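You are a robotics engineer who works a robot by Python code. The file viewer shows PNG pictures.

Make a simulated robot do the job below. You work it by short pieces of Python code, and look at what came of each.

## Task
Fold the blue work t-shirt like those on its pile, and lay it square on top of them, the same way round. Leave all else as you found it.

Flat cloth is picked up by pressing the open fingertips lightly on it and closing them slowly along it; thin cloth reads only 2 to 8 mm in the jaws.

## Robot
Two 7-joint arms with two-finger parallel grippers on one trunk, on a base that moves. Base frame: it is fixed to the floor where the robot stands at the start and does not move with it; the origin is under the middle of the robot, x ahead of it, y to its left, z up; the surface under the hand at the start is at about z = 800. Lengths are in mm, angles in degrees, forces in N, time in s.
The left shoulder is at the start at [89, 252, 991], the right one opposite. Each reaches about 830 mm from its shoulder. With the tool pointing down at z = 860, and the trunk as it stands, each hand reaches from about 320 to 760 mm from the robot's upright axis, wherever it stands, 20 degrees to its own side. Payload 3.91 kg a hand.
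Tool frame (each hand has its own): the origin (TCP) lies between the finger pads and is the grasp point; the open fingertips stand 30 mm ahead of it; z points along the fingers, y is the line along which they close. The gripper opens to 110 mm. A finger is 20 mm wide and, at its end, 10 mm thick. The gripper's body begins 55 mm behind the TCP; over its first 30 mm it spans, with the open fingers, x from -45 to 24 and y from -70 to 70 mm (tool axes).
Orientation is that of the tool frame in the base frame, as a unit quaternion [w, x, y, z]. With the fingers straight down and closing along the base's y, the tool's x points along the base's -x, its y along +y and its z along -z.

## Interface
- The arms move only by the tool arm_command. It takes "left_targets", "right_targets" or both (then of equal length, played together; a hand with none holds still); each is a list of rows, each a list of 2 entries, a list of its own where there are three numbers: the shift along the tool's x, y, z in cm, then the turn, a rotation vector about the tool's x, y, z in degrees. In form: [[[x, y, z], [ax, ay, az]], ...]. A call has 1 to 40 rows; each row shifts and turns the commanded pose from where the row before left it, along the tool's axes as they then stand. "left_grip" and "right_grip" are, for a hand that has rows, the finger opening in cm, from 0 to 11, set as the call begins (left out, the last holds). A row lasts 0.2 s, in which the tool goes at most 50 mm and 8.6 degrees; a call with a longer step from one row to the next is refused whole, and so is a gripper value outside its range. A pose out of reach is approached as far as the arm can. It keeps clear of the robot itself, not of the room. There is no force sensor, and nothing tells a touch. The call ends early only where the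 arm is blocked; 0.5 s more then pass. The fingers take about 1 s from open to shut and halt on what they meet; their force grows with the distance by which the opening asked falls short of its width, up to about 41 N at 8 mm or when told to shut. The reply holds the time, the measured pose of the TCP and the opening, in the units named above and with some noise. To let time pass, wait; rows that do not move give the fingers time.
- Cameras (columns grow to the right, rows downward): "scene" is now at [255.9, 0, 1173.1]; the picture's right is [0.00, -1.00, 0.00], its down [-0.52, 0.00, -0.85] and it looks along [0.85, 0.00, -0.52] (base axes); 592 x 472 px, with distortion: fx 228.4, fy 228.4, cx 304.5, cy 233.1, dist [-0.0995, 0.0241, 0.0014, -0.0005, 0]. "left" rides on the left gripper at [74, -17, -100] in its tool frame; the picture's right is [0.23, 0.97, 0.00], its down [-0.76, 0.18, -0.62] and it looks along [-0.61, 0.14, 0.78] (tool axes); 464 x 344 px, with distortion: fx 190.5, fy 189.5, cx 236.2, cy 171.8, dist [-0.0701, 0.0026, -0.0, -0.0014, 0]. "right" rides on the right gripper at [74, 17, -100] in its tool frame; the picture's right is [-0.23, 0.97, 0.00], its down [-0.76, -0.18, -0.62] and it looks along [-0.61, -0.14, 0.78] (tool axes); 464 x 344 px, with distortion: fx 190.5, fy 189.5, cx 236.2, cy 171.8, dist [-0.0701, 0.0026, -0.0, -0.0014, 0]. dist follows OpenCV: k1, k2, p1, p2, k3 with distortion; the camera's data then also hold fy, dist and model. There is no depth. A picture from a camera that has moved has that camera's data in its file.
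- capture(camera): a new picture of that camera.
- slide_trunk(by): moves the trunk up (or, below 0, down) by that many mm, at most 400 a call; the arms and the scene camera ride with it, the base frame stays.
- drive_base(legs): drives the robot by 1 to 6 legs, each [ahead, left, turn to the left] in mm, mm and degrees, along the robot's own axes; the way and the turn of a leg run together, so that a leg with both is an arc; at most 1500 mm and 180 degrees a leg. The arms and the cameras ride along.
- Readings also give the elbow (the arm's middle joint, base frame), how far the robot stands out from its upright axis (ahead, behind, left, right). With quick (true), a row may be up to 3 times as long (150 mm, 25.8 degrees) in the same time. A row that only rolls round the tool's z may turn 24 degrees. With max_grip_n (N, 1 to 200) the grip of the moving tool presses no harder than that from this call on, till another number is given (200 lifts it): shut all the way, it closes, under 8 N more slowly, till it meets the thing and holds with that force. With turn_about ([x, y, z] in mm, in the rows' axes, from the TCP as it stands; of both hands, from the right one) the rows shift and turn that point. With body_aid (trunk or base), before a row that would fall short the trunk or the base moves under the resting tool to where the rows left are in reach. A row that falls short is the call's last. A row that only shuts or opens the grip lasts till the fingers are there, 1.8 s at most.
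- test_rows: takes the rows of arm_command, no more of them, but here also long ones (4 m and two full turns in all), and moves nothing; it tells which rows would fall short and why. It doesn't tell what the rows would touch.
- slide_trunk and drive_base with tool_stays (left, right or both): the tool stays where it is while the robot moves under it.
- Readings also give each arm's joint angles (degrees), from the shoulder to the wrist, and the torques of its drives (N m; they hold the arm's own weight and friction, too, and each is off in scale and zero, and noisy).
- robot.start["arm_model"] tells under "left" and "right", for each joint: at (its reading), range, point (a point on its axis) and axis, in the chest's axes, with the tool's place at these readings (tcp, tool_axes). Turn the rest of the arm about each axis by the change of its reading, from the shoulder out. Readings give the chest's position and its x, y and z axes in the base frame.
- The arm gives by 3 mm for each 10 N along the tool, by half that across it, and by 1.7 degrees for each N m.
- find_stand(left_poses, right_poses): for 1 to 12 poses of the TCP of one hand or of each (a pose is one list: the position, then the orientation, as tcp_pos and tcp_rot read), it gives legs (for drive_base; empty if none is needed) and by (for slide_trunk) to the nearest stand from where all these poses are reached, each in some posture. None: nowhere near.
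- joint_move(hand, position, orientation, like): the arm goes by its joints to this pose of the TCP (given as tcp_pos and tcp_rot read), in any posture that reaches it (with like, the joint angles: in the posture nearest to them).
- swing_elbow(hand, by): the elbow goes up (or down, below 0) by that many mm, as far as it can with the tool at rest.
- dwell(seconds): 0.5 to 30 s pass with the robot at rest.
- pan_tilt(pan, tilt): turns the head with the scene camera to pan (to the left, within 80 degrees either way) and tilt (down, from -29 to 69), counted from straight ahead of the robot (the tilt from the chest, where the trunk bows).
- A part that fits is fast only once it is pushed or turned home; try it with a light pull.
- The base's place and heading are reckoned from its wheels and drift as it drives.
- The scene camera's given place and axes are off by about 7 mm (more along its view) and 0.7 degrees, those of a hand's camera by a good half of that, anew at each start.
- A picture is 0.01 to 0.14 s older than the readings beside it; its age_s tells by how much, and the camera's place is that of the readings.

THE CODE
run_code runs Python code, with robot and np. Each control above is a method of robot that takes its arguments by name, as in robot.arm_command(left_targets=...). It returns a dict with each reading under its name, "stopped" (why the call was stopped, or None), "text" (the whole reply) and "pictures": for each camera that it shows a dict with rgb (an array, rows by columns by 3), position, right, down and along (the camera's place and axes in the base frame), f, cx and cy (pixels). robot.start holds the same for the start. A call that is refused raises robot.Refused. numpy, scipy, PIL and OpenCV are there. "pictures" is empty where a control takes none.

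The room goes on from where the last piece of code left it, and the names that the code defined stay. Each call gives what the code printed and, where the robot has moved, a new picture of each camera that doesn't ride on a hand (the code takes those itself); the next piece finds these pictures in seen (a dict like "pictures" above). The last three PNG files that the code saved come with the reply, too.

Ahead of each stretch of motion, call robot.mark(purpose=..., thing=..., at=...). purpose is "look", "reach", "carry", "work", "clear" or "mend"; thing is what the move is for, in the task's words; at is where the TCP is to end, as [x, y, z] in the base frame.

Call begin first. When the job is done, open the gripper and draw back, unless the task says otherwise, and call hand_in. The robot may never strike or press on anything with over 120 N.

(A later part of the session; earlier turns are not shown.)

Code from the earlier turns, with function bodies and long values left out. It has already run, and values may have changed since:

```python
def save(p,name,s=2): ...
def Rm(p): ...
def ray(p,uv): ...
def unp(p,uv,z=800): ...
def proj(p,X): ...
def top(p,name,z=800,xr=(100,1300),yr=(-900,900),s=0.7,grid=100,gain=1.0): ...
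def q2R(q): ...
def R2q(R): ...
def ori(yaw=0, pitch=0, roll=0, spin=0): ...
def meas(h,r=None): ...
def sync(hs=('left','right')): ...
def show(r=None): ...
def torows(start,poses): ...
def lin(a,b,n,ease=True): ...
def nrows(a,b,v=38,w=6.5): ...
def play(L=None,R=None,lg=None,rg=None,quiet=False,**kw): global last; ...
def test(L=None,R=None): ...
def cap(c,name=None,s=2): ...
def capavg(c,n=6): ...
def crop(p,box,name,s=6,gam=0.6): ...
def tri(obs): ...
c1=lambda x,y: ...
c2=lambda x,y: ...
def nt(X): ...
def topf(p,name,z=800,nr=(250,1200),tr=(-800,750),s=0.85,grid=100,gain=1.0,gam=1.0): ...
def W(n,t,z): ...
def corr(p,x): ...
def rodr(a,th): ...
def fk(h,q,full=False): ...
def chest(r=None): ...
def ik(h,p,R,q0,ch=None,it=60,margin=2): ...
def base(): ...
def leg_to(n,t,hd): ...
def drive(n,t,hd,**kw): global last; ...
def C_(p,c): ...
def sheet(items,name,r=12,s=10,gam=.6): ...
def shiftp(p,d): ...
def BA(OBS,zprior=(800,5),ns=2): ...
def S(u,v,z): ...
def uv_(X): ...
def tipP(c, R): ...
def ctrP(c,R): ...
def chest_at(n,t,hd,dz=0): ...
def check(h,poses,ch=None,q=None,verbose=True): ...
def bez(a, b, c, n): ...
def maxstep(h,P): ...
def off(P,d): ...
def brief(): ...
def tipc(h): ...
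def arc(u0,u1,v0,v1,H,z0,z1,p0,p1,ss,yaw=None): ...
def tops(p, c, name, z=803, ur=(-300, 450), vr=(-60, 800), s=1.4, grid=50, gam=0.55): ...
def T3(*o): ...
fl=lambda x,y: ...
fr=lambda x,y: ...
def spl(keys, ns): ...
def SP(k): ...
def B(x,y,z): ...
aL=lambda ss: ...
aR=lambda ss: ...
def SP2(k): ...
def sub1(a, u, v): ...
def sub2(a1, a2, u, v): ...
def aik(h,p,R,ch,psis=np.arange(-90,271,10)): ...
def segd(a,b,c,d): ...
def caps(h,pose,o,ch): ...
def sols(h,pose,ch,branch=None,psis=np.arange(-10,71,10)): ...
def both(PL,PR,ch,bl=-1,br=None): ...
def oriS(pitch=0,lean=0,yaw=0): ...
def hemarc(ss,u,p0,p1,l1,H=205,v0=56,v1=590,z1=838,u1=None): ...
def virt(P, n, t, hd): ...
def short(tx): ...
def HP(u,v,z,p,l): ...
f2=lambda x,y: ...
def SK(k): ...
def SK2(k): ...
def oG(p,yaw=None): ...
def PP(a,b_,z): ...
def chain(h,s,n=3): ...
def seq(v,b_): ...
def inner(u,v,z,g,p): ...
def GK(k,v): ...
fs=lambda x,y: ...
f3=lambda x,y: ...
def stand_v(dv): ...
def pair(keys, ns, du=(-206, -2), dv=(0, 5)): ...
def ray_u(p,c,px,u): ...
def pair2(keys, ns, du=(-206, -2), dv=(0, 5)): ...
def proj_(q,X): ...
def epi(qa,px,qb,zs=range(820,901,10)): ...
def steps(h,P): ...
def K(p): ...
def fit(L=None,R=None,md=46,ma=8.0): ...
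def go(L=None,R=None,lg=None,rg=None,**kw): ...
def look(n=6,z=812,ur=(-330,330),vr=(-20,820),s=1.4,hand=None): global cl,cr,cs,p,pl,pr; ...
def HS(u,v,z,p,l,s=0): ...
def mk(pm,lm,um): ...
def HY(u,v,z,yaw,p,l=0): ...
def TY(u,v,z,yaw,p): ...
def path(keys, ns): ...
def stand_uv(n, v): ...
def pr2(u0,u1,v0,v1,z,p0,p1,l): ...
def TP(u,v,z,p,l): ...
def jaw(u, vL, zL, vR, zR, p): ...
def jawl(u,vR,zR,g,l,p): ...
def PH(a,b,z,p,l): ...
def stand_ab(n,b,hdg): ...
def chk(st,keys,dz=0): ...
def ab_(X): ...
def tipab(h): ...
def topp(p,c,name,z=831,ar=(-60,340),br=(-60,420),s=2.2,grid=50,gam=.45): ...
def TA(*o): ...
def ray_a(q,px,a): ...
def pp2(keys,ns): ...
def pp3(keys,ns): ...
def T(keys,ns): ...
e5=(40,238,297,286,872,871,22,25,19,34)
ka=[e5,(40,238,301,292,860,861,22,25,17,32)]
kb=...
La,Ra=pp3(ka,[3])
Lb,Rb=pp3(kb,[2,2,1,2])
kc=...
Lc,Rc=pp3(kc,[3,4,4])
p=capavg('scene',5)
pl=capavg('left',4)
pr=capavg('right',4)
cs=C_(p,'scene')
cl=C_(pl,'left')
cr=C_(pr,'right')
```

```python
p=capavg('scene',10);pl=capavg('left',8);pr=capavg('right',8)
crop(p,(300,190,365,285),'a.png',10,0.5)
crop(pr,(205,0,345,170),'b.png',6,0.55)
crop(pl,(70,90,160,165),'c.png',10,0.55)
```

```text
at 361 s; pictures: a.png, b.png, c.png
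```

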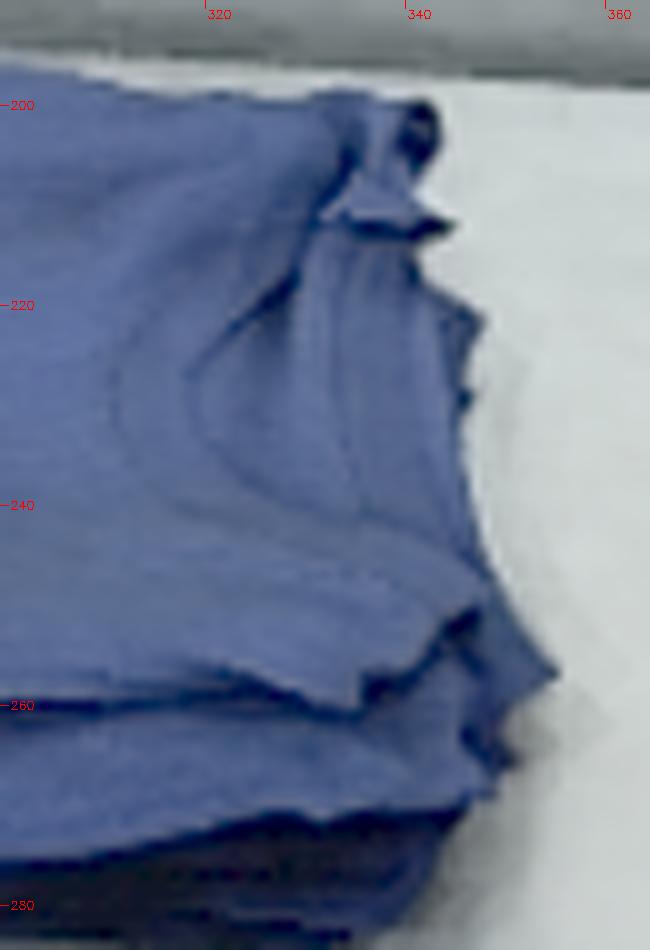

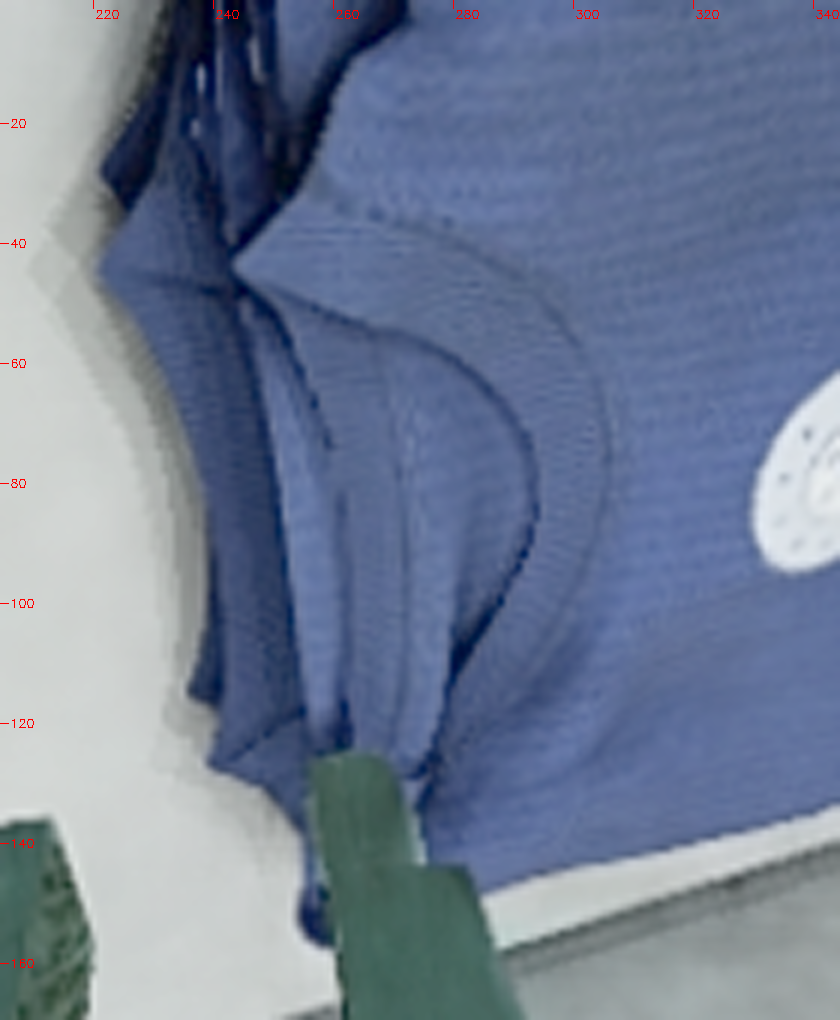

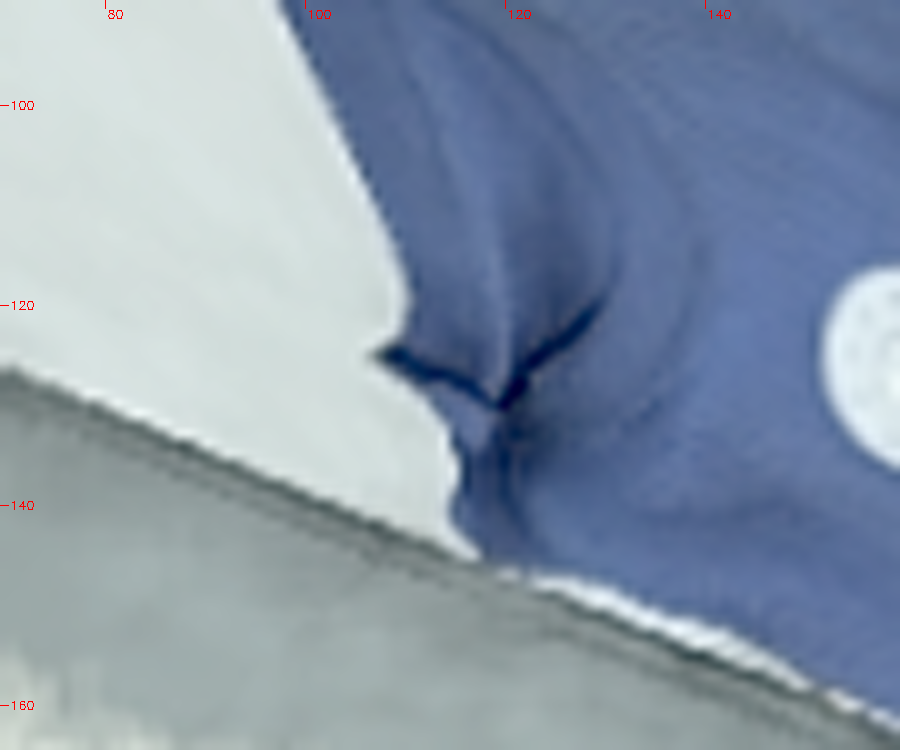

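```python
def rp(keys,ns):
    K_=spl(keys,ns); return [PH(*k) for k in K_]
kr=[(90,390,1000,14,16),(160,360,950,18,14),(205,328,905,20,12)]
kp=[kr[-1],(214,316,868,20,10),(219,315,849,20,10),(229,320,848,20,10),(231,324,875,20,10),(200,360,960,18,14)]
Rr=rp(kr,[3,2]); Rp=rp(kp,[2,2,2,1,3])
print(test(*fit(None,Rr+Rp))[:300])
robot.mark(purpose='reach',thing='kinked shoulder of the blue work t-shirt',at=[float(x) for x in Rr[-1][0]])
ok=go(None,Rr,None,0.4)
p2=capavg('scene',4);pr2=capavg('right',4)
crop(pr2,(0,0,464,344),'a.png',2.2,0.55)
crop(p2,(285,150,405,285),'b.png',7,0.5)
print(tipab('right'))
```

```text
every row is in reach
t 362.9 | left z 1061.0 err [ 2.2 -3.2  3. ] grip 30.3 tq [13.2, -0.4, 6.0, -1.48, 0.08, 0.28] | right z 929.2 err [ 1.5  0.3 -3.4] grip 3.9 tq [23.9, 0.47, 6.85, 1.25, 0.02, -0.58]
[206.5 327.5 901.6]
at 363 s; pictures: scene, a.png, b.png
```

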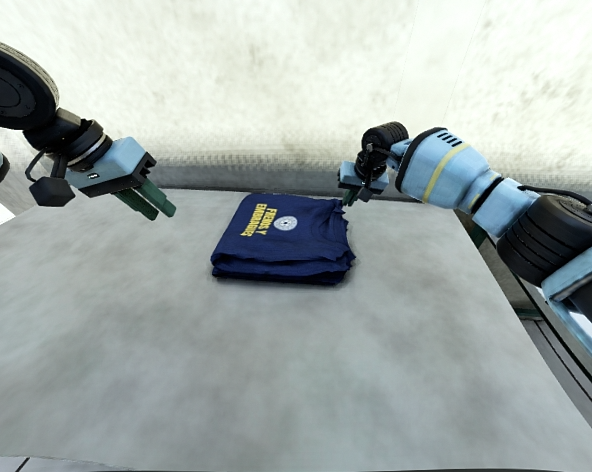

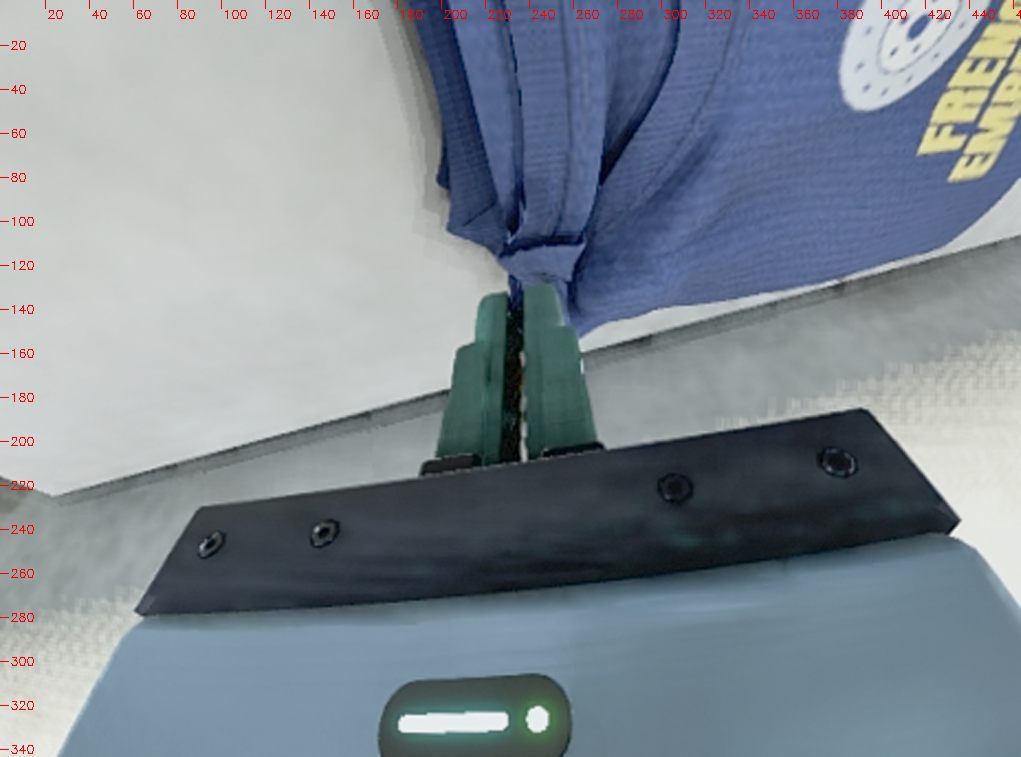

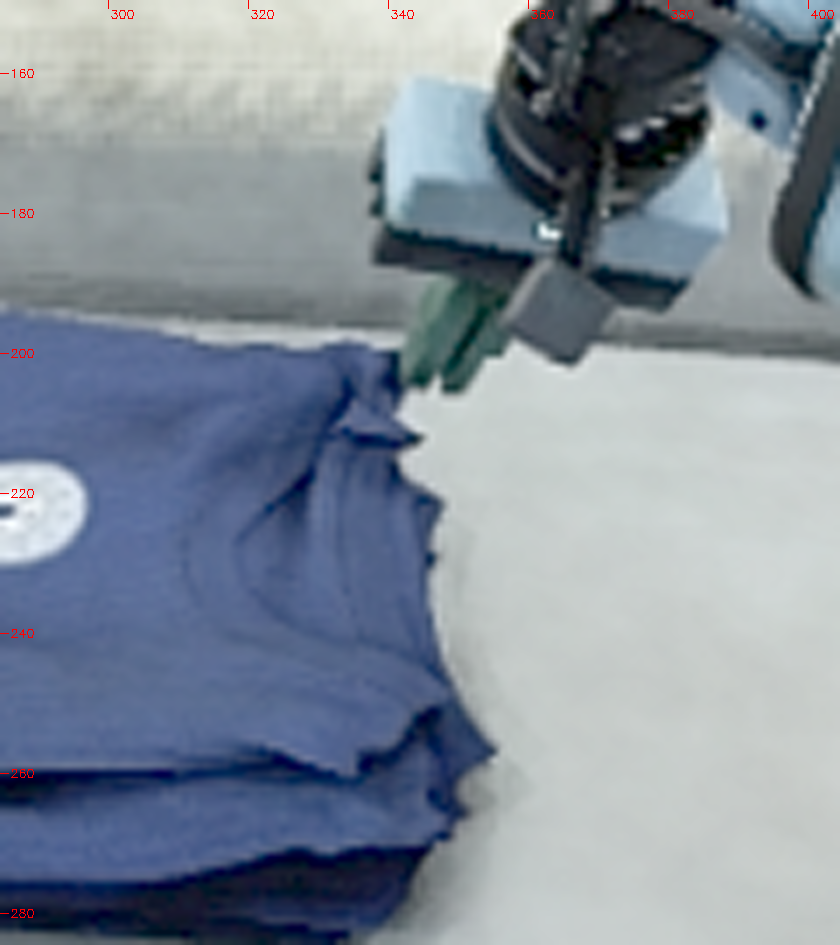

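```python
cs=C_(p2,'scene');cr=C_(pr2,'right')
print('tip',TA((cs,(345,212)),(cr,(228.5,113)),(cl,(107,125))),'root',TA((cs,(331.5,211.5)),(cr,(265,110)),(cl,(119.5,130))))
kp=[kr[-1],(213,316,872,20,10),(218,315,850,20,10),(227,322,847,20,10),(227,322,847,20,10),(228,325,880,20,10),(190,350,945,18,14)]
Rp=rp(kp,[2,2,2,1,2,2])
robot.mark(purpose='work',thing='kinked shoulder of the blue work t-shirt',at=[float(x) for x in Rp[5][0]])
ok=go(None,Rp[:7])
robot.mark(purpose='clear',thing='blue work t-shirt on its pile',at=[float(x) for x in Rp[-1][0]])
if ok: go(None,Rp[7:])
p2=capavg('scene',6);pr2=capavg('right',4);pl2=capavg('left',4)
crop(pr2,(0,0,464,344),'a.png',2.2,0.55)
crop(p2,(185,175,385,300),'b.png',5.4,0.5)
crop(pl2,(60,10,280,200),'c.png',4.6,0.55)
print(tipab('right'))
```

```text
tip (array([202.9, 328.5, 873.8]), [1.6, 1.4, 1.0]) root (array([210.2, 294.1, 871.3]), [2.5, 3.3, 2.3])
t 364.4 | left z 1060.1 err [ 2.1 -2.6  2.1] grip 30.3 tq [13.55, -0.83, 6.08, -1.53, 0.01, 0.24] | right z 875.3 err [0.5 0.3 0.5] grip 4.2 tq [21.87, 0.77, 4.5, 0.84, -0.32, -0.54]
t 366.0 | left z 1059.7 err [ 1.7 -2.7  1.7] grip 30.3 tq [14.28, -1.64, 6.01, -1.73, -0.01, 0.21] | right z 970.8 err [-0.1 -1.6 -1.9] grip 3.7 tq [23.63, 0.04, 7.47, 1.25, 0.14, -0.44]
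[190.2 351.6 943.1]
at 366 s; pictures: scene, a.png, b.png, c.png
```

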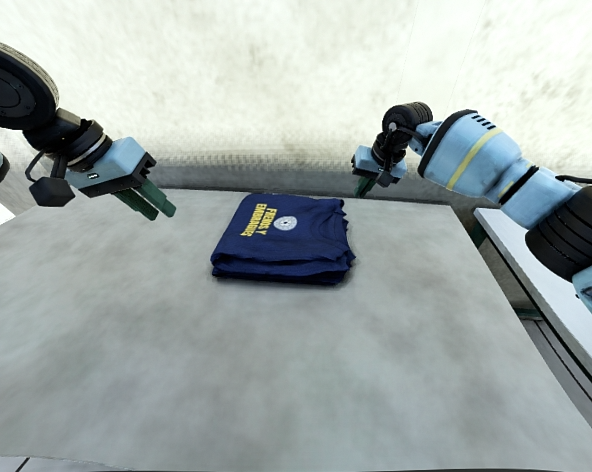

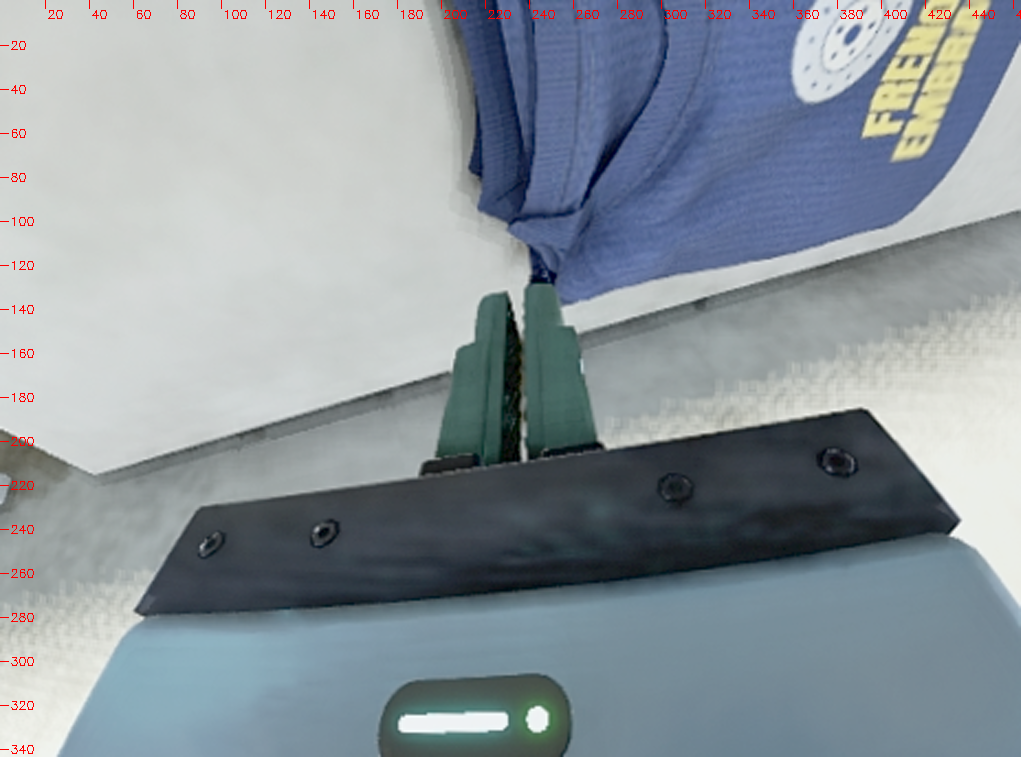

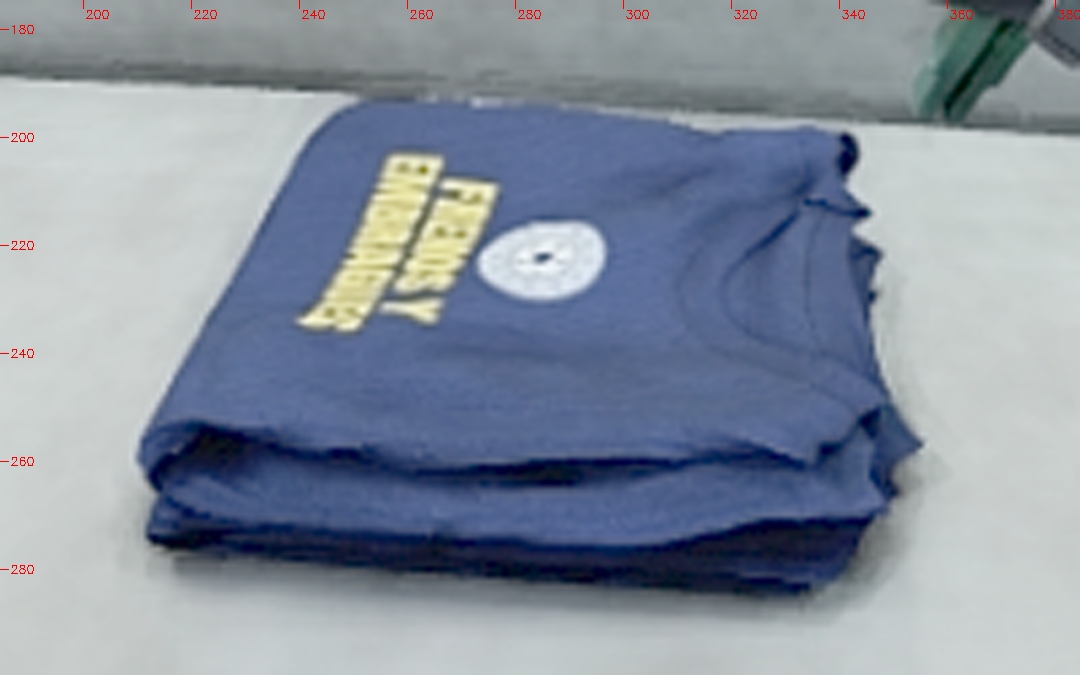

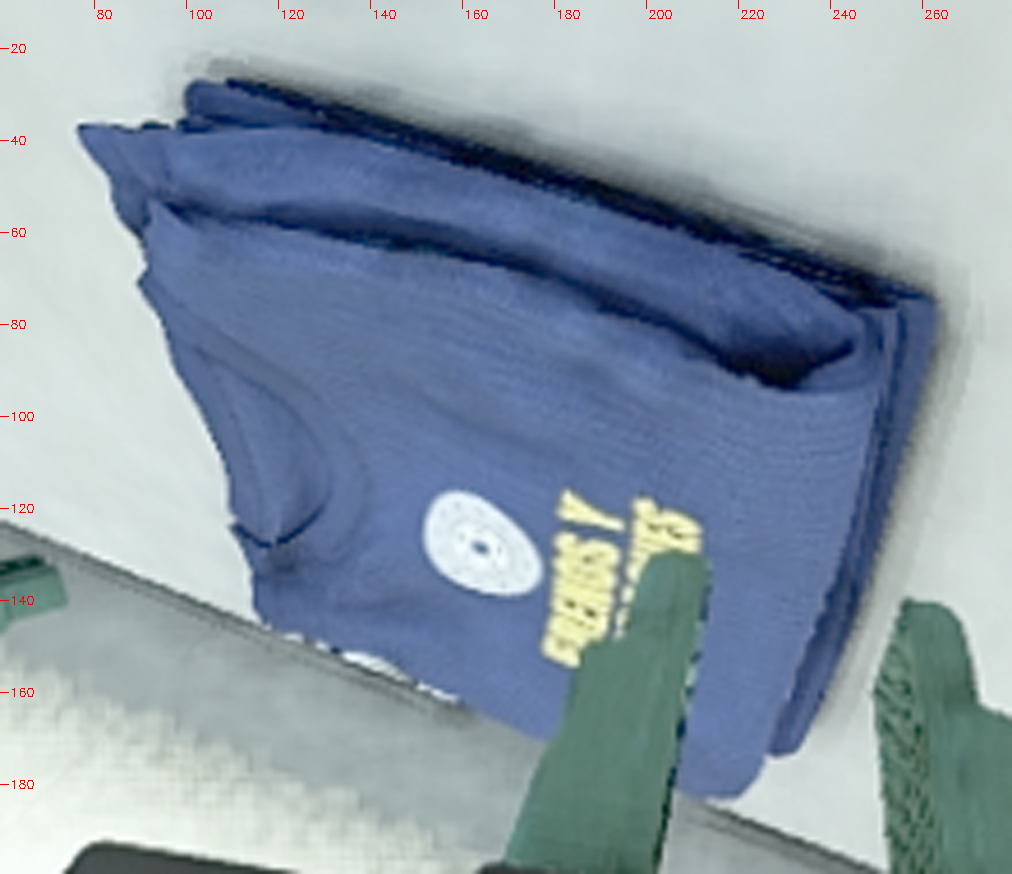

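```python
kd=[(-30,190,-30,350,1030,945,15,18,-15,14),(-45,110,-50,420,1040,1000,12,14,-15,12),(-60,20,-70,480,1045,1035,9,10,-15,10)]
Ld,Rd=pp3(kd,[3,3])
robot.mark(purpose='clear',thing='blue work t-shirt on its pile',at=[float(x) for x in Rd[-1][0]])
ok=go(Ld,Rd,8.0,8.0)
p=capavg('scene',6);pl=capavg('left',4);pr=capavg('right',4)
crop(p,(185,175,385,300),'a.png',5.4,0.5)
crop(pl,(0,0,464,344),'b.png',2,0.6)
crop(pr,(0,0,464,344),'c.png',2,0.6)
print(tipab('left'),tipab('right'))
```

```text
t 367.7 | left z 1073.5 err [ 0.6 -0.8 -0.1] grip 79.9 tq [12.99, -2.16, 5.6, -1.83, 0.06, 0.11] | right z 1062.7 err [-1.3  0.5 -1.4] grip 79.7 tq [17.76, -0.28, 8.43, -0.62, 0.1, -0.29]
[ -59.3  -69.4 1044.8] [  18.7  479.7 1033.6]
at 368 s; pictures: scene, a.png, b.png, c.png
```

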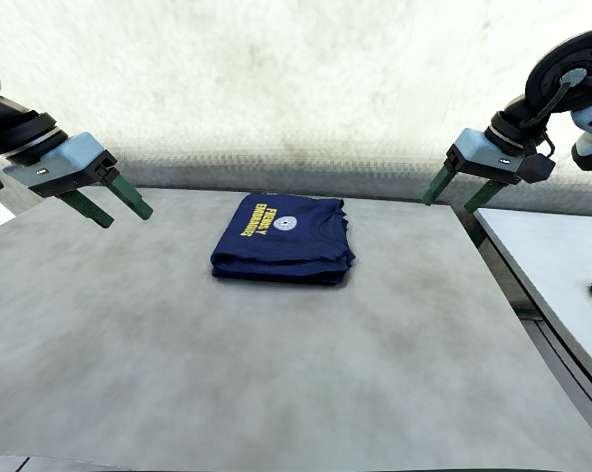

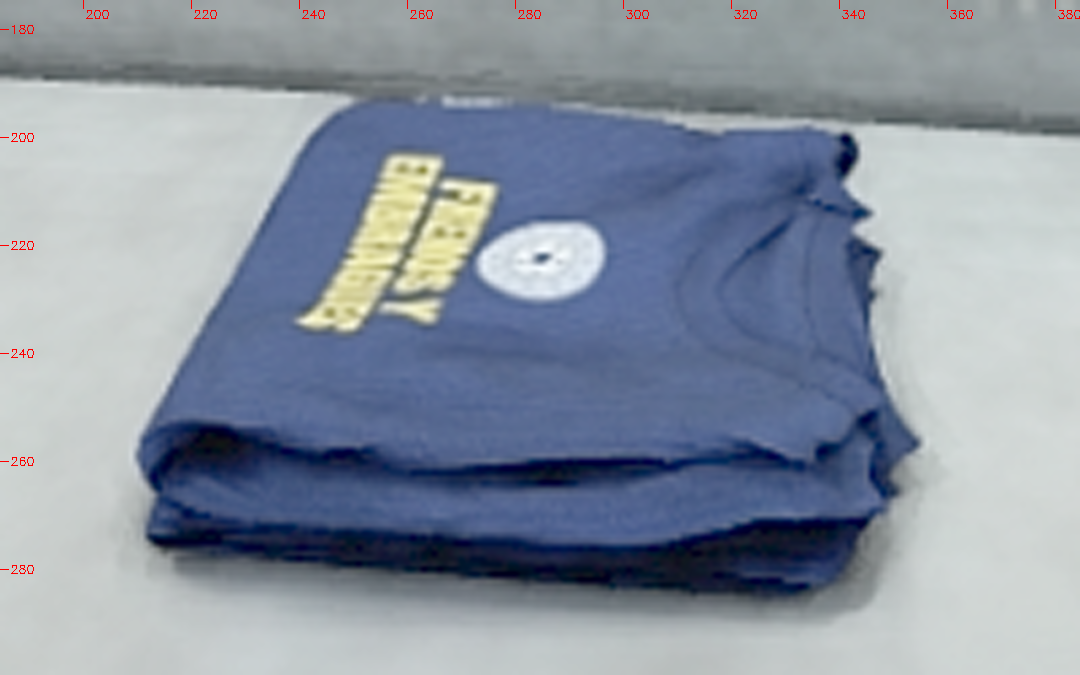

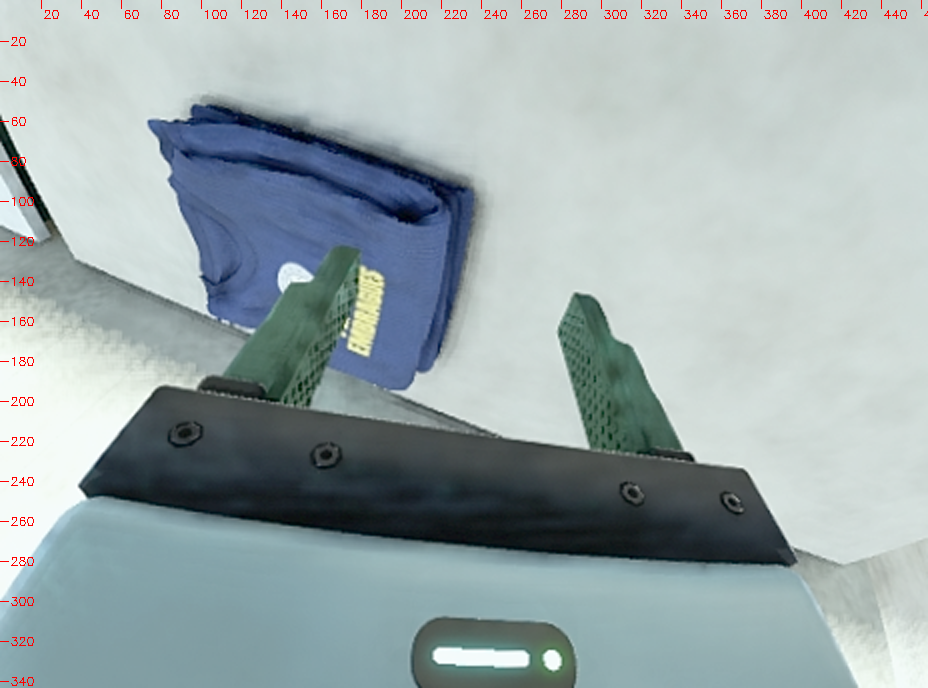

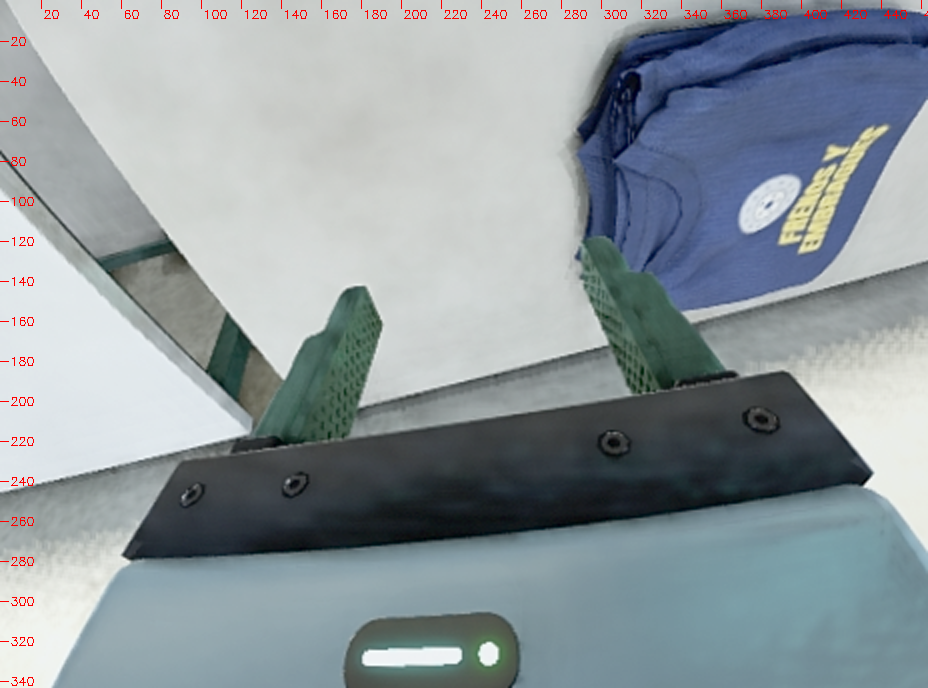

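Request:
hand_in()

```text
Handed in.
```

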